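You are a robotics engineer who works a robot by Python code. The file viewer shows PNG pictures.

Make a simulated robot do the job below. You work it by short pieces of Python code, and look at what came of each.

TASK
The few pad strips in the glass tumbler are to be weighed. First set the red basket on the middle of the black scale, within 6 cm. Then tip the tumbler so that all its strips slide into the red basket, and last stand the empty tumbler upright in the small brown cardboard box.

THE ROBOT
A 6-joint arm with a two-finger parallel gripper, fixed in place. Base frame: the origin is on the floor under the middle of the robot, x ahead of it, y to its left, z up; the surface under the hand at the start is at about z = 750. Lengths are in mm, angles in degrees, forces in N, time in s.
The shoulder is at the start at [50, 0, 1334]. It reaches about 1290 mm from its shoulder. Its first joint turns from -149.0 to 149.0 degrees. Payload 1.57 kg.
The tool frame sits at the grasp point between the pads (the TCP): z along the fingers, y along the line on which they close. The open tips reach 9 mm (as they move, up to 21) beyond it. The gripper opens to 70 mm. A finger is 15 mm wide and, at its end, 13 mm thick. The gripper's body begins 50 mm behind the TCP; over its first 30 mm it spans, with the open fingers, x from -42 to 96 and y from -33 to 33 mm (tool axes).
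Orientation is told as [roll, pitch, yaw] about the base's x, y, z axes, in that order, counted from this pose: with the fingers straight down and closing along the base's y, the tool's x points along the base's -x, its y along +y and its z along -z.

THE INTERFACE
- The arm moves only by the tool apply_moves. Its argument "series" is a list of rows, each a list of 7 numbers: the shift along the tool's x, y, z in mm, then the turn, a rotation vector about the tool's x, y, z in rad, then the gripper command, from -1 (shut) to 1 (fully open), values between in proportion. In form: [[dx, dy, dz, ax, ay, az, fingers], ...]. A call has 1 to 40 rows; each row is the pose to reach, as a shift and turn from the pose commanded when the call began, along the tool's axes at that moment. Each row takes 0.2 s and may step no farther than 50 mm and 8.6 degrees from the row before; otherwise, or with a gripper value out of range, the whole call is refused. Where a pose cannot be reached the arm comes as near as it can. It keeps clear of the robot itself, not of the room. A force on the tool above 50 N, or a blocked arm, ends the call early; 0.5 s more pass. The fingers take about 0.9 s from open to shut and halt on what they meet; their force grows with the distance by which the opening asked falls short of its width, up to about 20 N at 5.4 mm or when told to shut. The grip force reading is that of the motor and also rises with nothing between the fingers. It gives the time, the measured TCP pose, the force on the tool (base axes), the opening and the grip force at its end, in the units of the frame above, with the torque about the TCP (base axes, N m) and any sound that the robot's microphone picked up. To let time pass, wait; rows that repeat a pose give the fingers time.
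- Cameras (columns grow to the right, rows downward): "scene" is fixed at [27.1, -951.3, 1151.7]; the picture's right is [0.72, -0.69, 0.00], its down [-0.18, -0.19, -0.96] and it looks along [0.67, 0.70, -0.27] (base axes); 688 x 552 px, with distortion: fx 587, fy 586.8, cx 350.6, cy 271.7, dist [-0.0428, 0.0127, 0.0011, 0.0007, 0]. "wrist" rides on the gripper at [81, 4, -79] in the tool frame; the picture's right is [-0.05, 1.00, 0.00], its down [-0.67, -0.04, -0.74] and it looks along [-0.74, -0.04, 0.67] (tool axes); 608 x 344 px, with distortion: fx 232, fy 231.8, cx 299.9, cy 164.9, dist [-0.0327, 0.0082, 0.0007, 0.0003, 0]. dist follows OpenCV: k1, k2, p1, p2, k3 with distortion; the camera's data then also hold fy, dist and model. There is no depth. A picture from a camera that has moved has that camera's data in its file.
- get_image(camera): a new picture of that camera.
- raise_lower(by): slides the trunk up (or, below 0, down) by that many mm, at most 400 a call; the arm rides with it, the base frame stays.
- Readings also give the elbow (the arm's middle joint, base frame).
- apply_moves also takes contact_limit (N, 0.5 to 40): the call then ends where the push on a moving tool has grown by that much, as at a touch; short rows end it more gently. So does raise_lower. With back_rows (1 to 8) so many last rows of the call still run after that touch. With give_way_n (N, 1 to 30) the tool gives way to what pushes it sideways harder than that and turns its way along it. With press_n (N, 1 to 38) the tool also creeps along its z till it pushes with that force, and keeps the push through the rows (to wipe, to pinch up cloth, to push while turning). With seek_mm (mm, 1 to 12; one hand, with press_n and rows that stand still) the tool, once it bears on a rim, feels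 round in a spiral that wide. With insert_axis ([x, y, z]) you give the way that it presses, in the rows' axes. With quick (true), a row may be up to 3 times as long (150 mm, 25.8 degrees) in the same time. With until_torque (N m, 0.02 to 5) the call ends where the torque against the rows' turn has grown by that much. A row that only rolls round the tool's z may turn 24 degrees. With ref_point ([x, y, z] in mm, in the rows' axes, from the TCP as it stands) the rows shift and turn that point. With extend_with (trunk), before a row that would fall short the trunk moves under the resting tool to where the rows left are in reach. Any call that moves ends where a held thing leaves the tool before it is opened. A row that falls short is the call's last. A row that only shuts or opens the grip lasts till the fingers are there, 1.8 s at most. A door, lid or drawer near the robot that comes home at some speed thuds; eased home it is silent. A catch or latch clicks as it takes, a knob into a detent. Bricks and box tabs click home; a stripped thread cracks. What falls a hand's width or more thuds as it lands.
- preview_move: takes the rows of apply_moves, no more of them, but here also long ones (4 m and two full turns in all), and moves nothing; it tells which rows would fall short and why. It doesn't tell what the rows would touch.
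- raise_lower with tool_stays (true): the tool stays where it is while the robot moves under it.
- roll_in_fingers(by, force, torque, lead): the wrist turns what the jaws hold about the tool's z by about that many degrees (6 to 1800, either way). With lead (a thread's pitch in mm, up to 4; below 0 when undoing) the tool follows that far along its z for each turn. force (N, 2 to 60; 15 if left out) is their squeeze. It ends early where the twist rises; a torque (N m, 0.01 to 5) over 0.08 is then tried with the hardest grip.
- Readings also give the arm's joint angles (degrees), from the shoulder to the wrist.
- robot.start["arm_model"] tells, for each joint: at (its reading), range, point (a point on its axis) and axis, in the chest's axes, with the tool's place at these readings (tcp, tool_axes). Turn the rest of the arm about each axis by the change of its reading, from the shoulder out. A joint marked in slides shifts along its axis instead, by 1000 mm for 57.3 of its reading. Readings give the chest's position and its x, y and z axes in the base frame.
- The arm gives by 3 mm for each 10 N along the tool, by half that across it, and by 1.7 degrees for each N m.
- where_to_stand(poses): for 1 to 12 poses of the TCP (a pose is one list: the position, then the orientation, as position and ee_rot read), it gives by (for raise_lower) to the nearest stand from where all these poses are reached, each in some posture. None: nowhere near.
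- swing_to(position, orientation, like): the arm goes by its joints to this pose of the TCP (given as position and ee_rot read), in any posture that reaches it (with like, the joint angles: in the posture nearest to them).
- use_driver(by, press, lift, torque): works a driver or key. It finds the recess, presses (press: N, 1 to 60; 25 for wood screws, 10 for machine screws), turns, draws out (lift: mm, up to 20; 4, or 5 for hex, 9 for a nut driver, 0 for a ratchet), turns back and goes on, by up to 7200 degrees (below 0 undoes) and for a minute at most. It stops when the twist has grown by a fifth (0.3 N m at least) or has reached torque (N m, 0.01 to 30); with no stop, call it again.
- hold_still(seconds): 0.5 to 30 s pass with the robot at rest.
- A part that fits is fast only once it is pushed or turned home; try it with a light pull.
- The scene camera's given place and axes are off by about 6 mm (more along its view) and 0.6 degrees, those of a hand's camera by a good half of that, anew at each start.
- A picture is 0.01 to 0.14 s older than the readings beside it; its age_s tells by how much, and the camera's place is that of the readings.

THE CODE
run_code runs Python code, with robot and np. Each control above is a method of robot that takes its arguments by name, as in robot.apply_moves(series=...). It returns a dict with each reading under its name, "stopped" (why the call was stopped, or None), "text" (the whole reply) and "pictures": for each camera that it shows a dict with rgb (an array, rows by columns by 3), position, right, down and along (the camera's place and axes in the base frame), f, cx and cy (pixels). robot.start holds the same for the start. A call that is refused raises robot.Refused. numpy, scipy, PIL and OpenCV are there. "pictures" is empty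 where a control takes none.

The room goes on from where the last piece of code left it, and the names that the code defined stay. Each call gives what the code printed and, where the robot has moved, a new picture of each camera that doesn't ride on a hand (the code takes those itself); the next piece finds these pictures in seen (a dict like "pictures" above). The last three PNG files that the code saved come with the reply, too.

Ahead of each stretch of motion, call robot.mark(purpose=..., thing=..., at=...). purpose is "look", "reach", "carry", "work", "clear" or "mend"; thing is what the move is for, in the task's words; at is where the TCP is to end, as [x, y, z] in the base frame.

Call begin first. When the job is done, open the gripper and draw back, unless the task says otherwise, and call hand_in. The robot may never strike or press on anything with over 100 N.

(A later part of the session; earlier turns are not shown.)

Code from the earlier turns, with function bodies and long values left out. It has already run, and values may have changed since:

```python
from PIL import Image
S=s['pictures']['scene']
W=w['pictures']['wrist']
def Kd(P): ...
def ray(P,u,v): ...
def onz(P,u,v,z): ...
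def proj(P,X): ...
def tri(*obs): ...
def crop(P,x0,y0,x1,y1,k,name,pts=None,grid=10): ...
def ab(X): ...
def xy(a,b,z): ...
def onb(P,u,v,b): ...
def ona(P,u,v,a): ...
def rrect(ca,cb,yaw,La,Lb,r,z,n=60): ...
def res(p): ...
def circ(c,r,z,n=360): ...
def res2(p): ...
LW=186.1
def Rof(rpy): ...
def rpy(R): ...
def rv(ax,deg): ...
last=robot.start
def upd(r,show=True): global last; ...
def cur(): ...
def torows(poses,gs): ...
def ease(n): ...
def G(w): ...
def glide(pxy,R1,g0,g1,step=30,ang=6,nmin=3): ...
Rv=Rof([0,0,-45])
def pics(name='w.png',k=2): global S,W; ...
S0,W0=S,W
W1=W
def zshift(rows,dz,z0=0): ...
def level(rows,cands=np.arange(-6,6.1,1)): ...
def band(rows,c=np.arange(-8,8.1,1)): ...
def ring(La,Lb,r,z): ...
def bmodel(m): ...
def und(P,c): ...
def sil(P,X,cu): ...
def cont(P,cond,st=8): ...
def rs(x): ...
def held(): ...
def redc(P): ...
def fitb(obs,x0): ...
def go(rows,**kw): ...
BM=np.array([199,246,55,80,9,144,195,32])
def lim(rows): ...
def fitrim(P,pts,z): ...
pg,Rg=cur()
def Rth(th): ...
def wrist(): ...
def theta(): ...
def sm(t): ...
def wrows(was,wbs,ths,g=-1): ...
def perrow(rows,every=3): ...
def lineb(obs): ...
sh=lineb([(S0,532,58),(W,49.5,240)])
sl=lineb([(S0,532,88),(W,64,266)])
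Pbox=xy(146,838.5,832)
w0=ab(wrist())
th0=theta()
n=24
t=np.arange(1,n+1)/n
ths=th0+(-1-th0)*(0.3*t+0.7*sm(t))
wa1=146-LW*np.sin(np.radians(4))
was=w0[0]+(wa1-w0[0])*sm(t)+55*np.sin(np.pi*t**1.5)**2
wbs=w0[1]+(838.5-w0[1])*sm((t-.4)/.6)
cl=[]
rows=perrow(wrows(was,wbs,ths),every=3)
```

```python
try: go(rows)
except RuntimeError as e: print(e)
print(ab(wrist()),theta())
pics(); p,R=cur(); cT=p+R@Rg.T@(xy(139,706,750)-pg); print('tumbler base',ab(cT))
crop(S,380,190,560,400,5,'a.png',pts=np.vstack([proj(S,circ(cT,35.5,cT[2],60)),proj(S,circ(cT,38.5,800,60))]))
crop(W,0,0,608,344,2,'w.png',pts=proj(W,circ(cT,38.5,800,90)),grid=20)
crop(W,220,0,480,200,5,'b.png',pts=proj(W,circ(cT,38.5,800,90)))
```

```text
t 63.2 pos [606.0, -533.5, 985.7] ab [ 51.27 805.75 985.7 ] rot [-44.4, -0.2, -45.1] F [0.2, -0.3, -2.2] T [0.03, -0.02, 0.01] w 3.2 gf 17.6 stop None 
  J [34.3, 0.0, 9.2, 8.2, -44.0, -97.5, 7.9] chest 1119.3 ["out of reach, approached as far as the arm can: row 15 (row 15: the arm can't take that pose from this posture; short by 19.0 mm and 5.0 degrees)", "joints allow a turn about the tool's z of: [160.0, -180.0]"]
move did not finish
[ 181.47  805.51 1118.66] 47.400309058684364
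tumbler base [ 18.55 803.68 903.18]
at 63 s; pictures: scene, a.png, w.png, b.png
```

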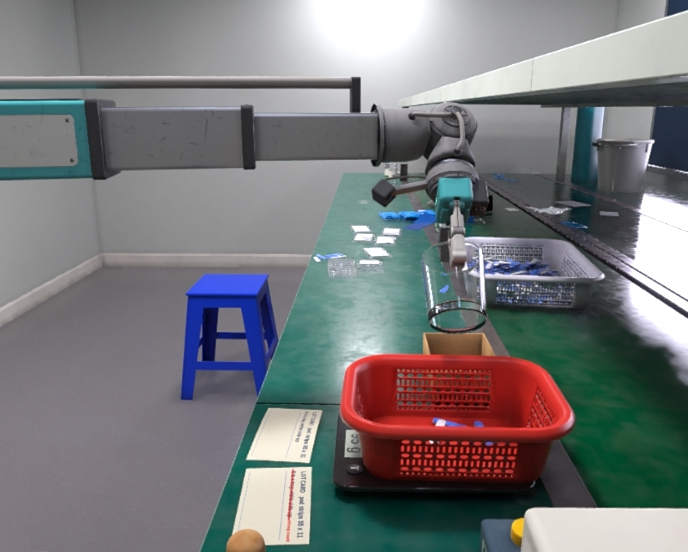

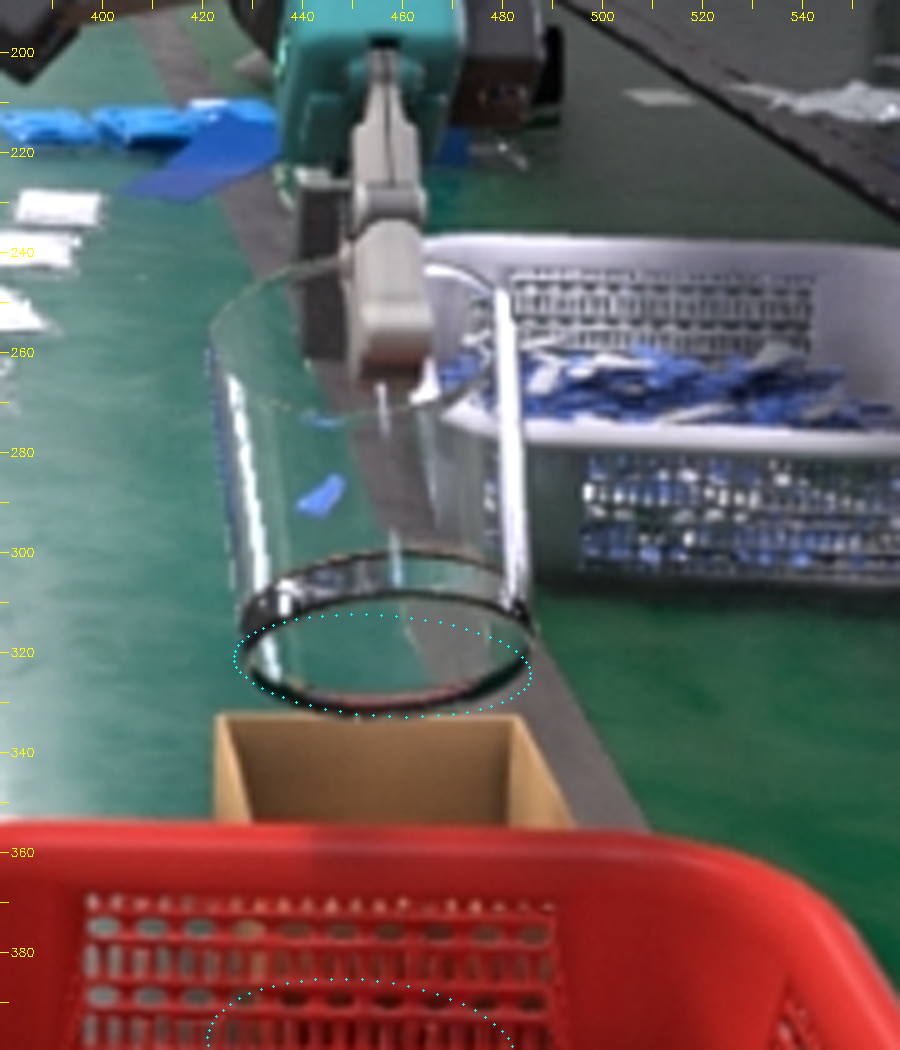

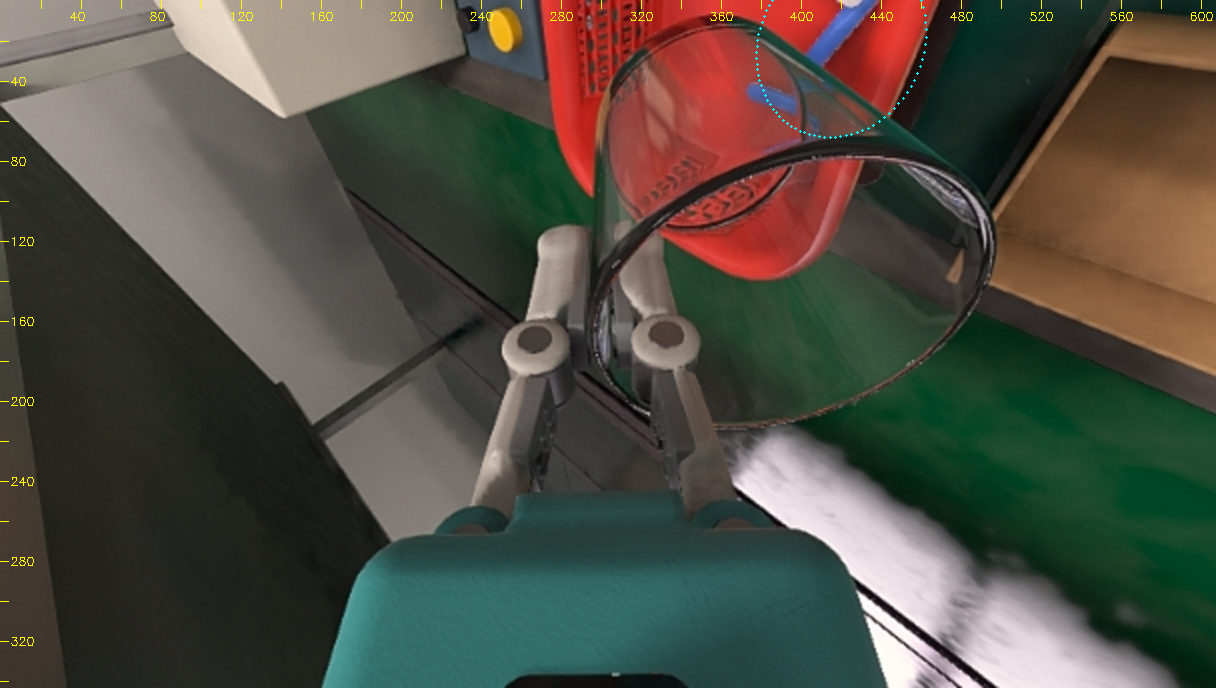

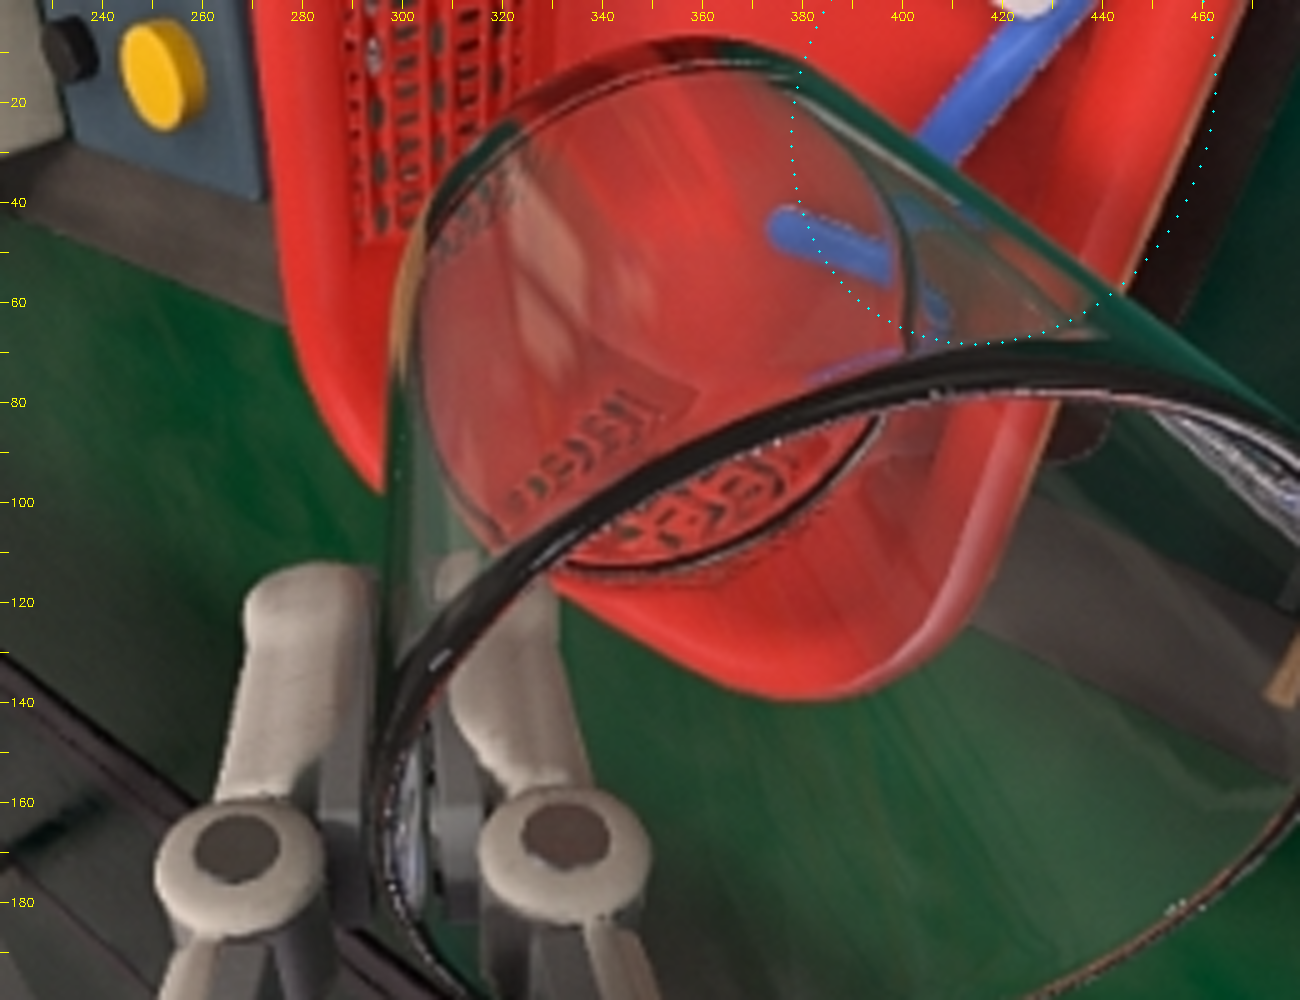

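```python
Wp=W
Rf=Rth(-0.7); Pf=xy(138,838.5,wrist()[2])+LW*Rf[:,2]
robot.mark(purpose='carry',thing='empty tumbler',at=[float(Pf[0]),float(Pf[1]),832])
upd(robot.swing_to(position=[float(v) for v in Pf],orientation=[float(v) for v in rpy(Rf)],like=last['joint angles']))
print(ab(wrist()),theta())
pics(); p,R=cur(); cT=p+R@Rg.T@(xy(139,706,750)-pg); print('tumbler base',ab(cT))
crop(S,380,190,560,400,5,'a.png',pts=np.vstack([proj(S,circ(cT,35.5,cT[2],60)),proj(S,circ(cT,38.5,800,60))]))
crop(W,200,0,480,200,4,'b.png',pts=proj(W,circ(cT,38.5,800,90)))
```

```text
t 65.3 pos [698.5, -487.0, 934.4] ab [149.55 838.28 934.4 ] rot [3.5, 0.1, -45.0] F [-0.3, 0.0, -2.7] T [-0.08, 0.06, 0.0] w 3.2 gf 17.7 stop None 
  J [37.7, 0.0, 9.9, 9.0, 3.4, -89.6, 7.3] chest 1121.6 []
[ 138.19  838.6  1120.15] -0.5000053175599679
tumbler base [188.84 835.83 854.81]
at 65 s; pictures: scene, w.png, a.png, b.png
```

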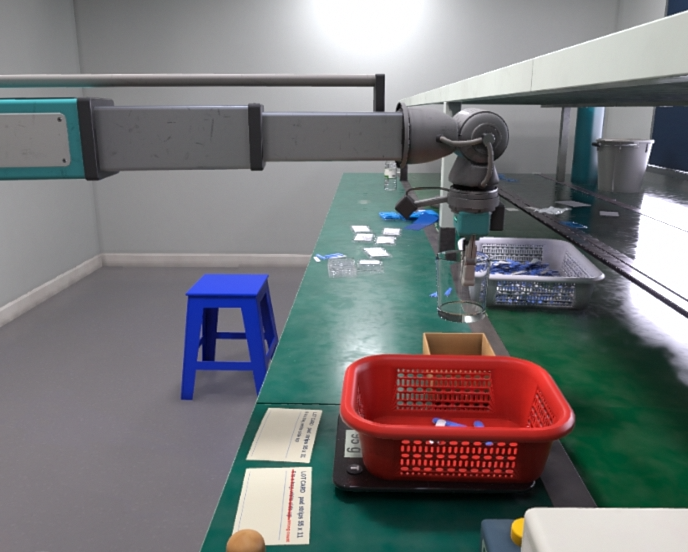

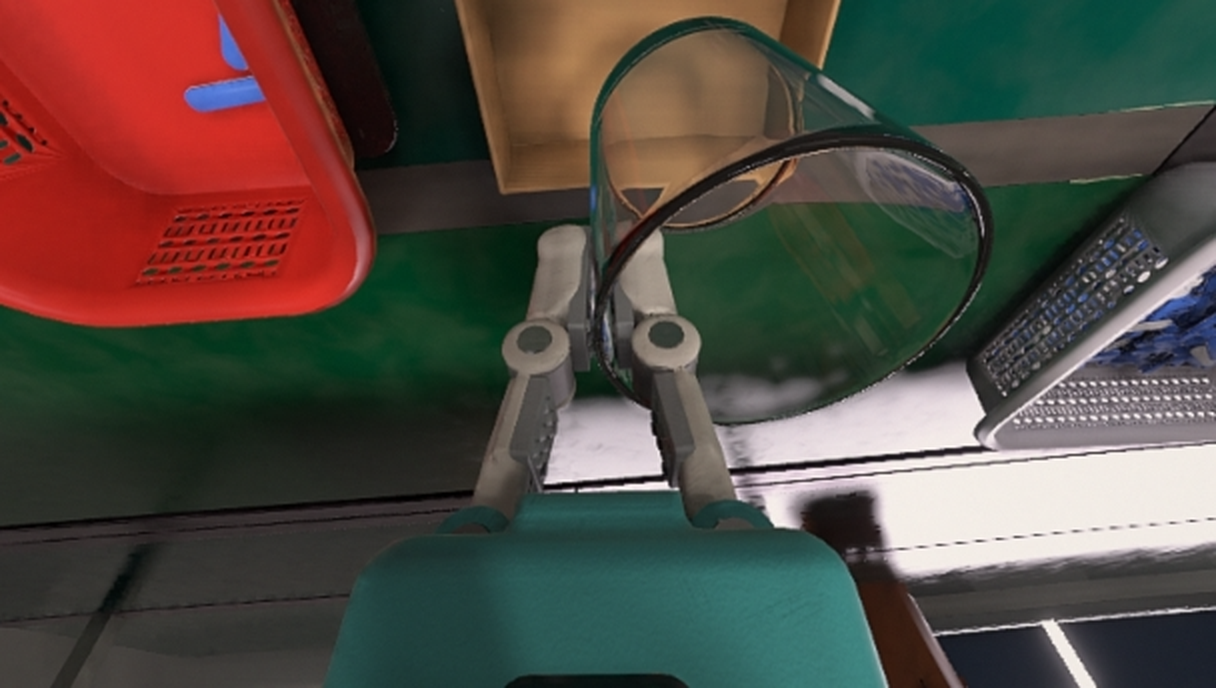

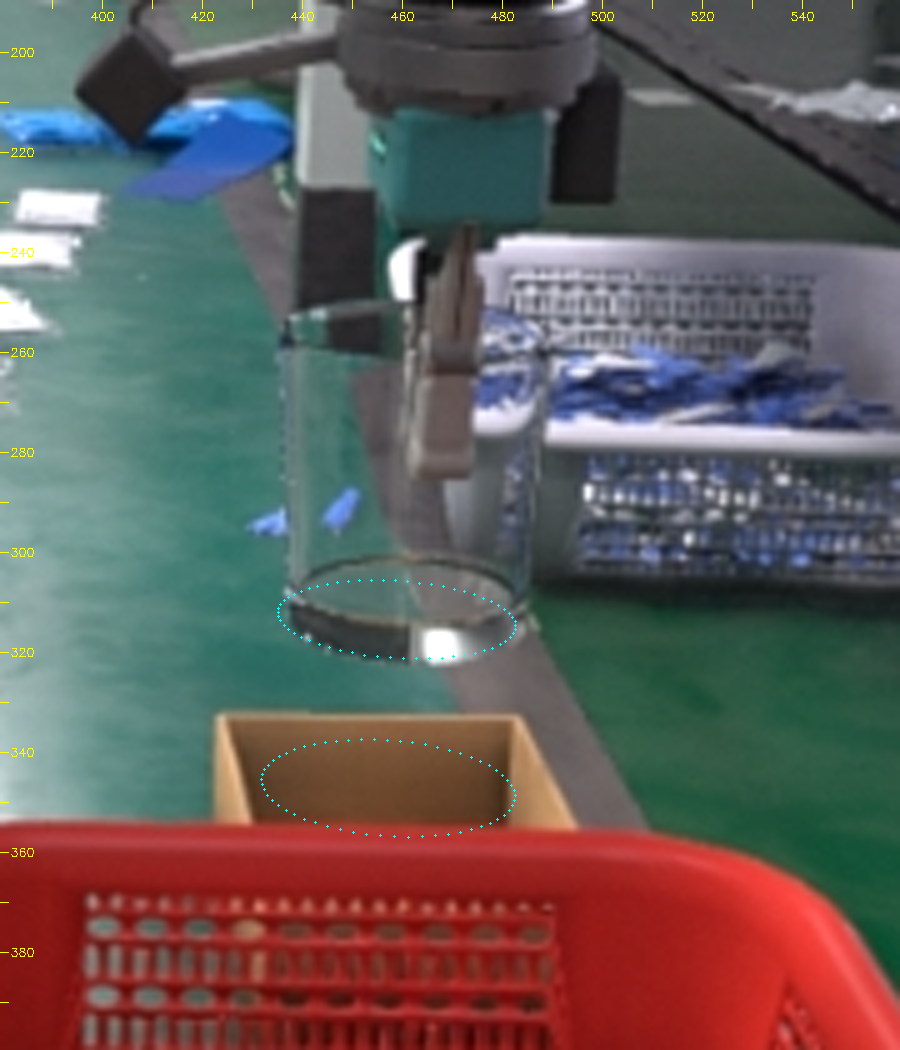

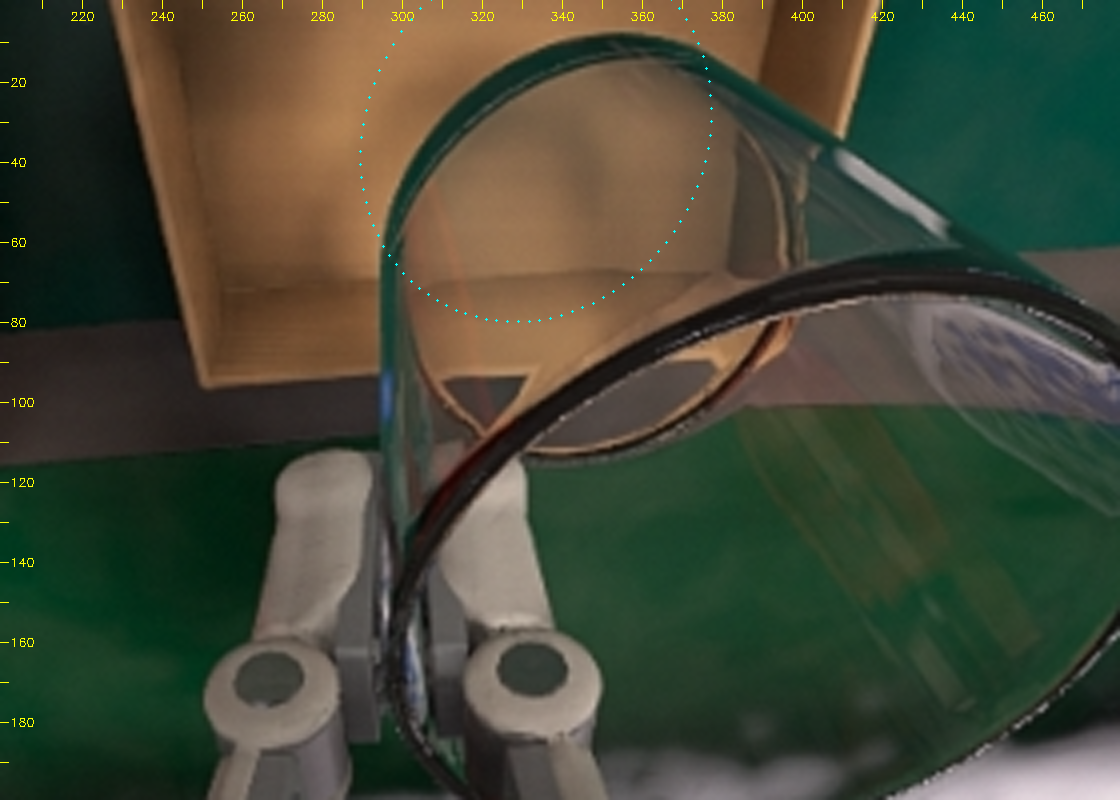

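```python
upd(robot.raise_lower(by=-45))
assert last['stopped'] is None
upd(robot.raise_lower(by=-66,contact_limit=3))
pics(); p,R=cur(); cT=p+R@Rg.T@(xy(139,706,750)-pg); print('tumbler base',ab(cT))
crop(S,380,230,560,400,5,'a.png')
```

```text
t 66.5 pos [698.9, -487.2, 889.8] ab [149.69 838.7  889.8 ] rot [3.6, 0.1, -45.0] F [0.4, -0.5, -2.5] T [-0.08, 0.02, 0.02] w 3.2 gf 18.0 stop None 
  J [37.7, 0.0, 10.0, 9.0, 3.7, -89.6, 7.3] chest 1075.0 []
t 70.5 pos [701.4, -486.6, 835.2] ab [151.89 840.04 835.2 ] rot [3.6, 0.1, -45.0] F [0.4, -0.5, -2.6] T [-0.07, 0.09, -0.01] w 3.2 gf 17.1 stop the force on the tool changed by as much as was asked; the commanded pose is now the measured one 
  J [37.7, 0.0, 10.0, 9.0, 3.7, -89.6, 7.3] chest 1021.4 []
tumbler base [191.31 837.6  755.68]
at 70 s; pictures: scene, w.png, a.png
```

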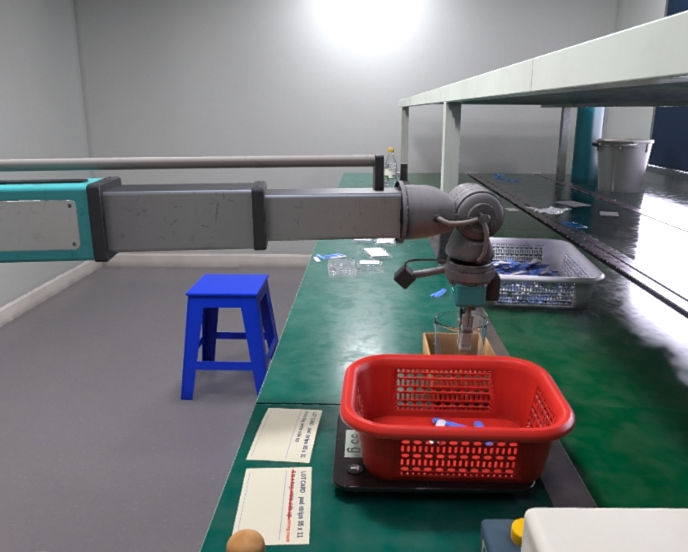

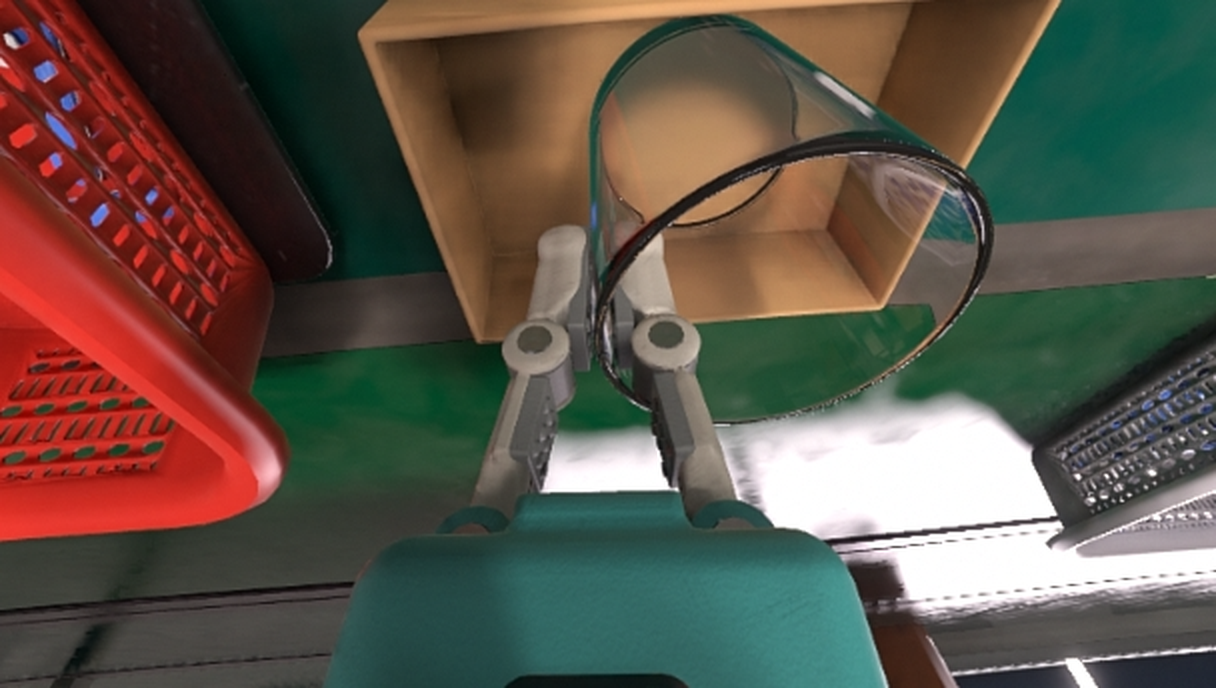

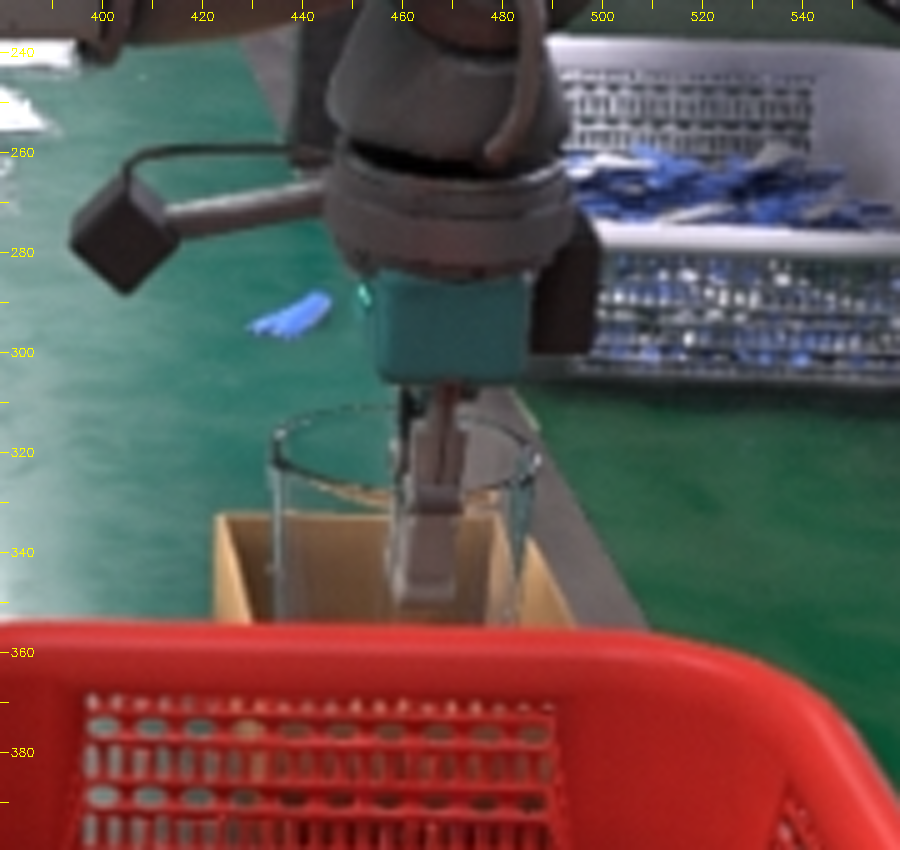

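```python
upd(robot.raise_lower(by=-2.5))
```

```text
t 71.2 pos [699.1, -486.3, 833.5] ab [150.47 838.2  833.5 ] rot [4.0, -0.1, -45.1] F [-0.8, -1.2, 12.3] T [-0.04, -0.05, -0.04] w 3.2 gf 17.9 stop None 
  J [37.8, 0.0, 9.9, 9.0, 4.0, -89.4, 7.3] chest 1019.1 []
at 71 s; pictures: scene
```

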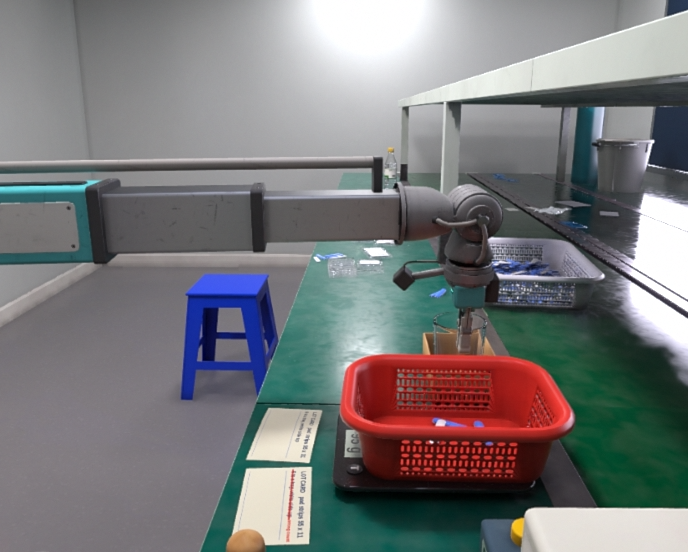

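```python
Pe=xy(20,620,934)
robot.mark(purpose='clear',thing='empty tumbler',at=[float(v) for v in Pe])
go([[0,0,0,0,0,0,G(15)],[0,0,0,0,0,0,G(30)]])
assert last['gripper_width']>25
upd(robot.raise_lower(by=100))
assert last['stopped'] is None and last['position'][2]>920
pics('b.png')
try: go(glide(Pe,Rv,G(30),1,step=36))
except RuntimeError as e: print(e)
pics(); crop(S,310,280,600,510,4,'a.png')
```

```text
t 73.2 pos [699.8, -487.1, 833.9] ab [150.4  839.27 833.9 ] rot [3.9, 0.1, -45.0] F [0.5, 0.1, -0.8] T [0.01, -0.01, -0.02] w 29.7 gf 0.1 stop None 
  J [37.7, 0.0, 10.0, 9.0, 3.9, -89.6, 7.2] chest 1018.9 ['mean force: [-0.05, -0.01, -0.33]', "joints allow a turn about the tool's z of: [160.0, -180.0]"]
t 74.9 pos [700.8, -486.9, 932.7] ab [151.25 839.83 932.7 ] rot [3.9, 0.1, -45.0] F [0.4, 0.1, 0.0] T [0.01, 0.01, 0.0] w 29.7 gf 0.0 stop None 
  J [37.7, 0.0, 10.0, 9.0, 3.9, -89.6, 7.2] chest 1119.4 []
t 77.5 pos [451.3, -421.8, 932.6] ab [ 20.86 617.37 932.6 ] rot [0.3, -0.1, -45.0] F [0.1, 0.0, -0.4] T [-0.01, 0.01, 0.0] w 69.0 gf 0.1 stop None 
  J [46.5, 0.0, 3.4, 2.5, 0.3, -89.9, -1.5] chest 1119.4 ["joints allow a turn about the tool's z of: [170.0, -170.0]"]
at 77 s; pictures: scene, b.png, w.png, a.png
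```

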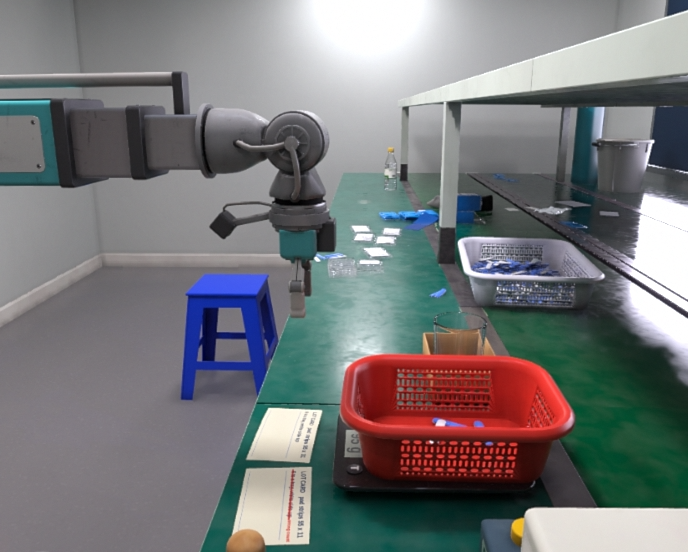

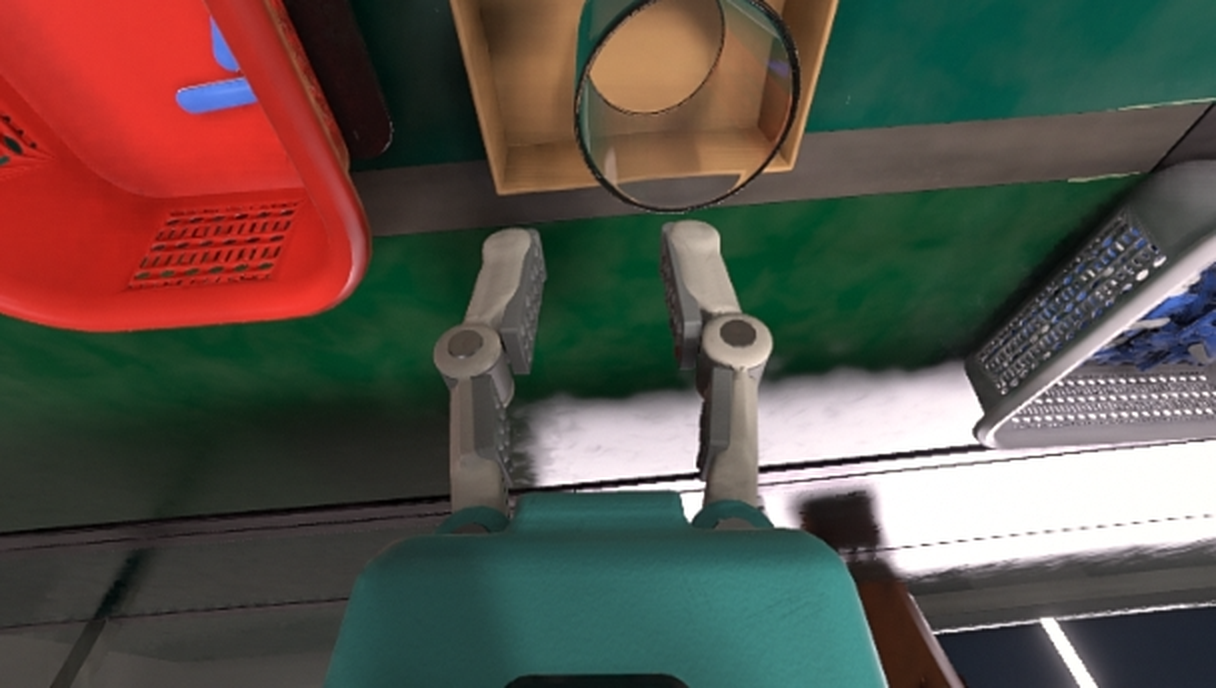

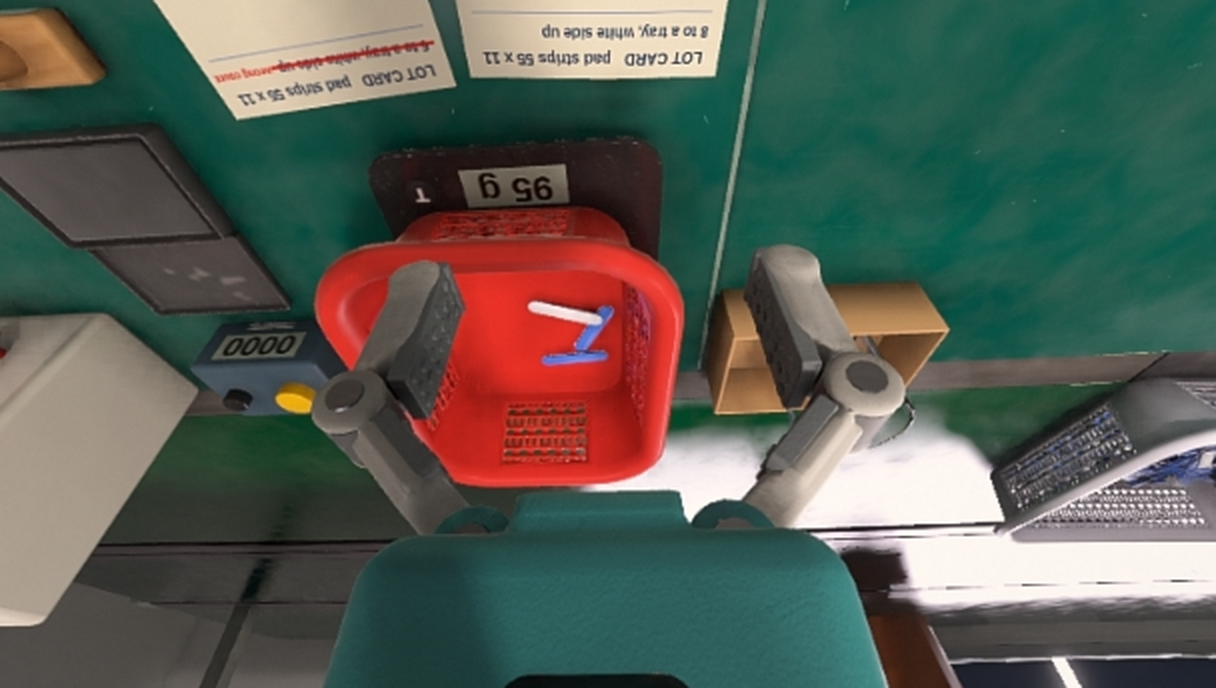

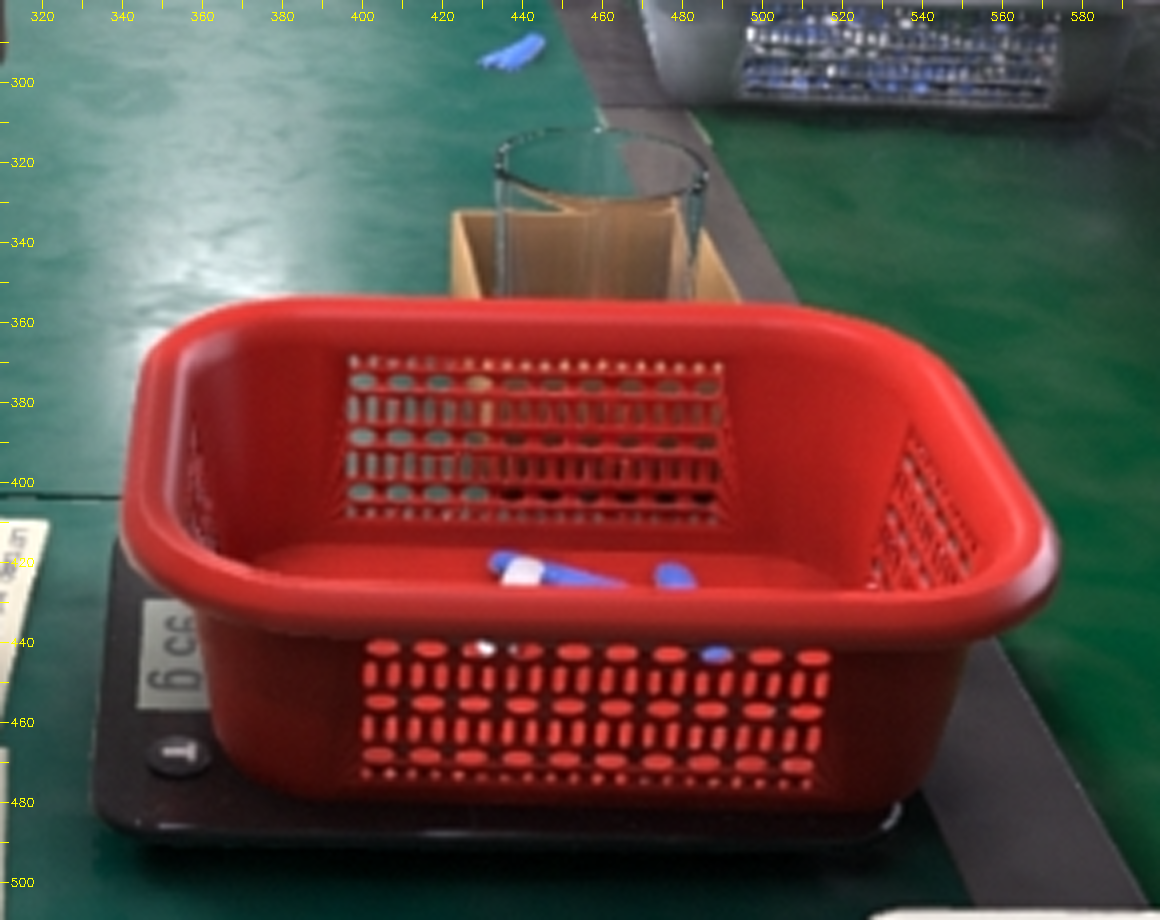

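```python
print('scale edges',ab(onz(W,186,88,770)),ab(onz(W,331,90,770)),ab(onz(W,260,71,770)))
print('basket rim',[ab(onz(W,*uv,846)) for uv in [(339,185),(190,208),(270,243),(255,118.5)]])
crop(W,150,60,400,260,5,'w.png',pts=proj(W,bmodel(BM)+xy(-42,793,770))[::4])
a=S0['rgb'].astype(float);b=S['rgb'].astype(float);b*=a[350:,:150].mean()/b[350:,:150].mean()
Image.fromarray(np.clip(np.abs(a-b)*2,0,255).astype(np.uint8)).resize((1032,828)).save('a.png')
crop(W1,0,40,40,100,14,'b.png')
```

```text
scale edges [-110.97  666.69  770.  ] [ 55.13 679.22 770.  ] [-22.48 652.03 770.  ]
basket rim [array([ 61.15, 760.22, 846.  ]), array([-137.26,  800.79,  846.  ]), array([-45.55, 920.23, 846.  ]), array([-19.4 , 658.57, 846.  ])]
at 77 s; pictures: w.png, a.png, b.png
```

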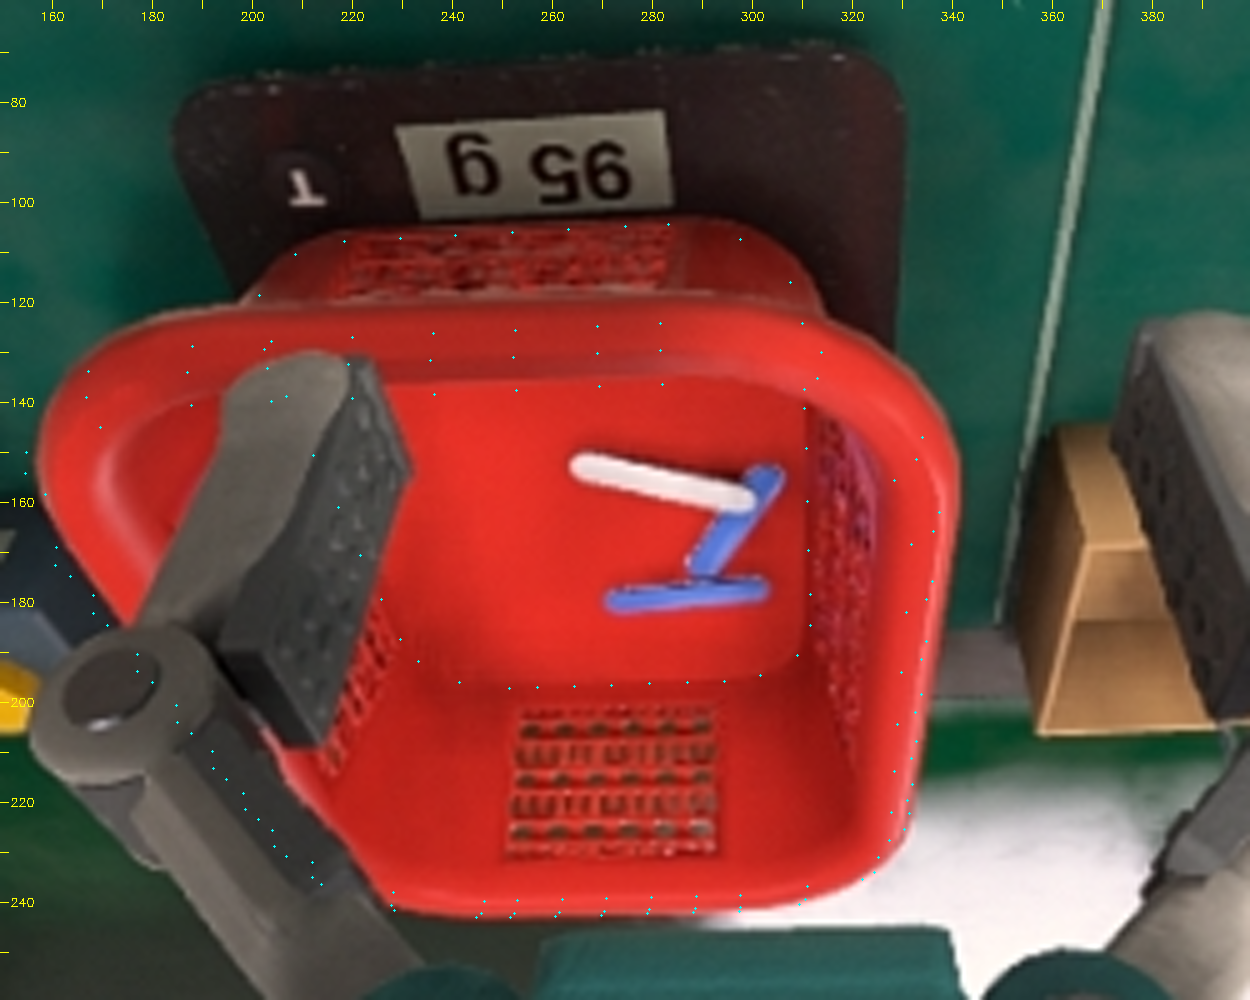

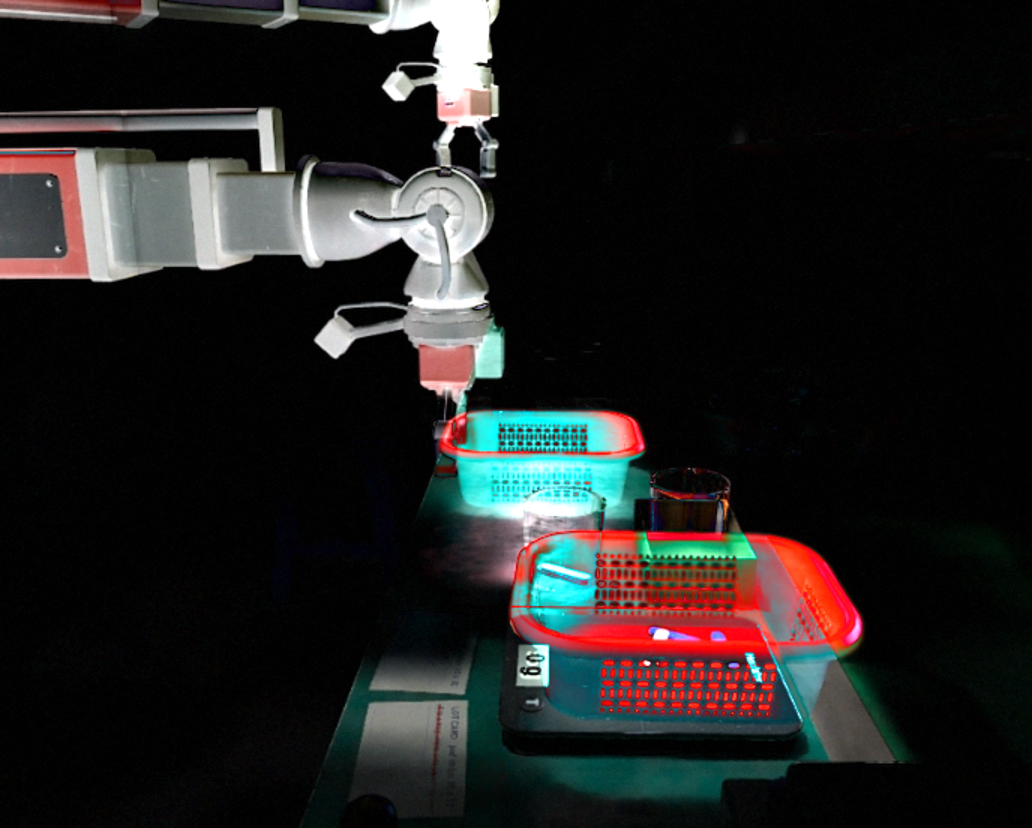

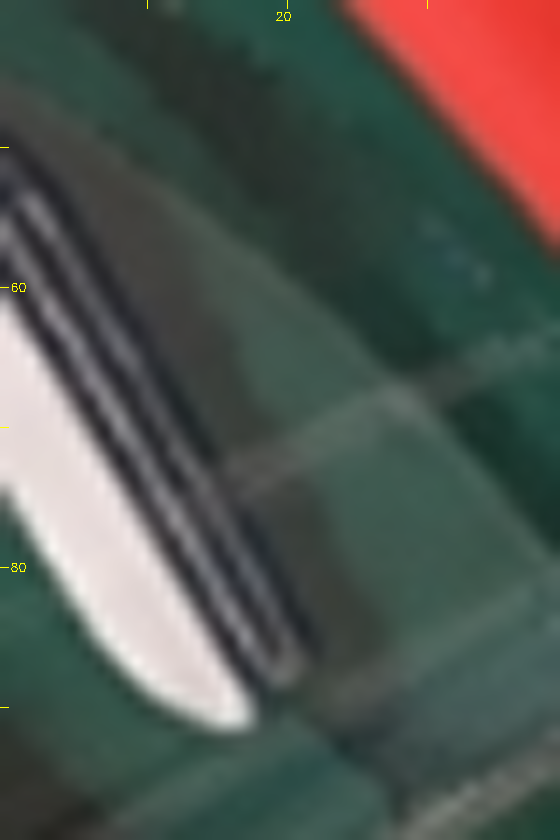

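Request:
hand_in()

```text
Handed in.
```

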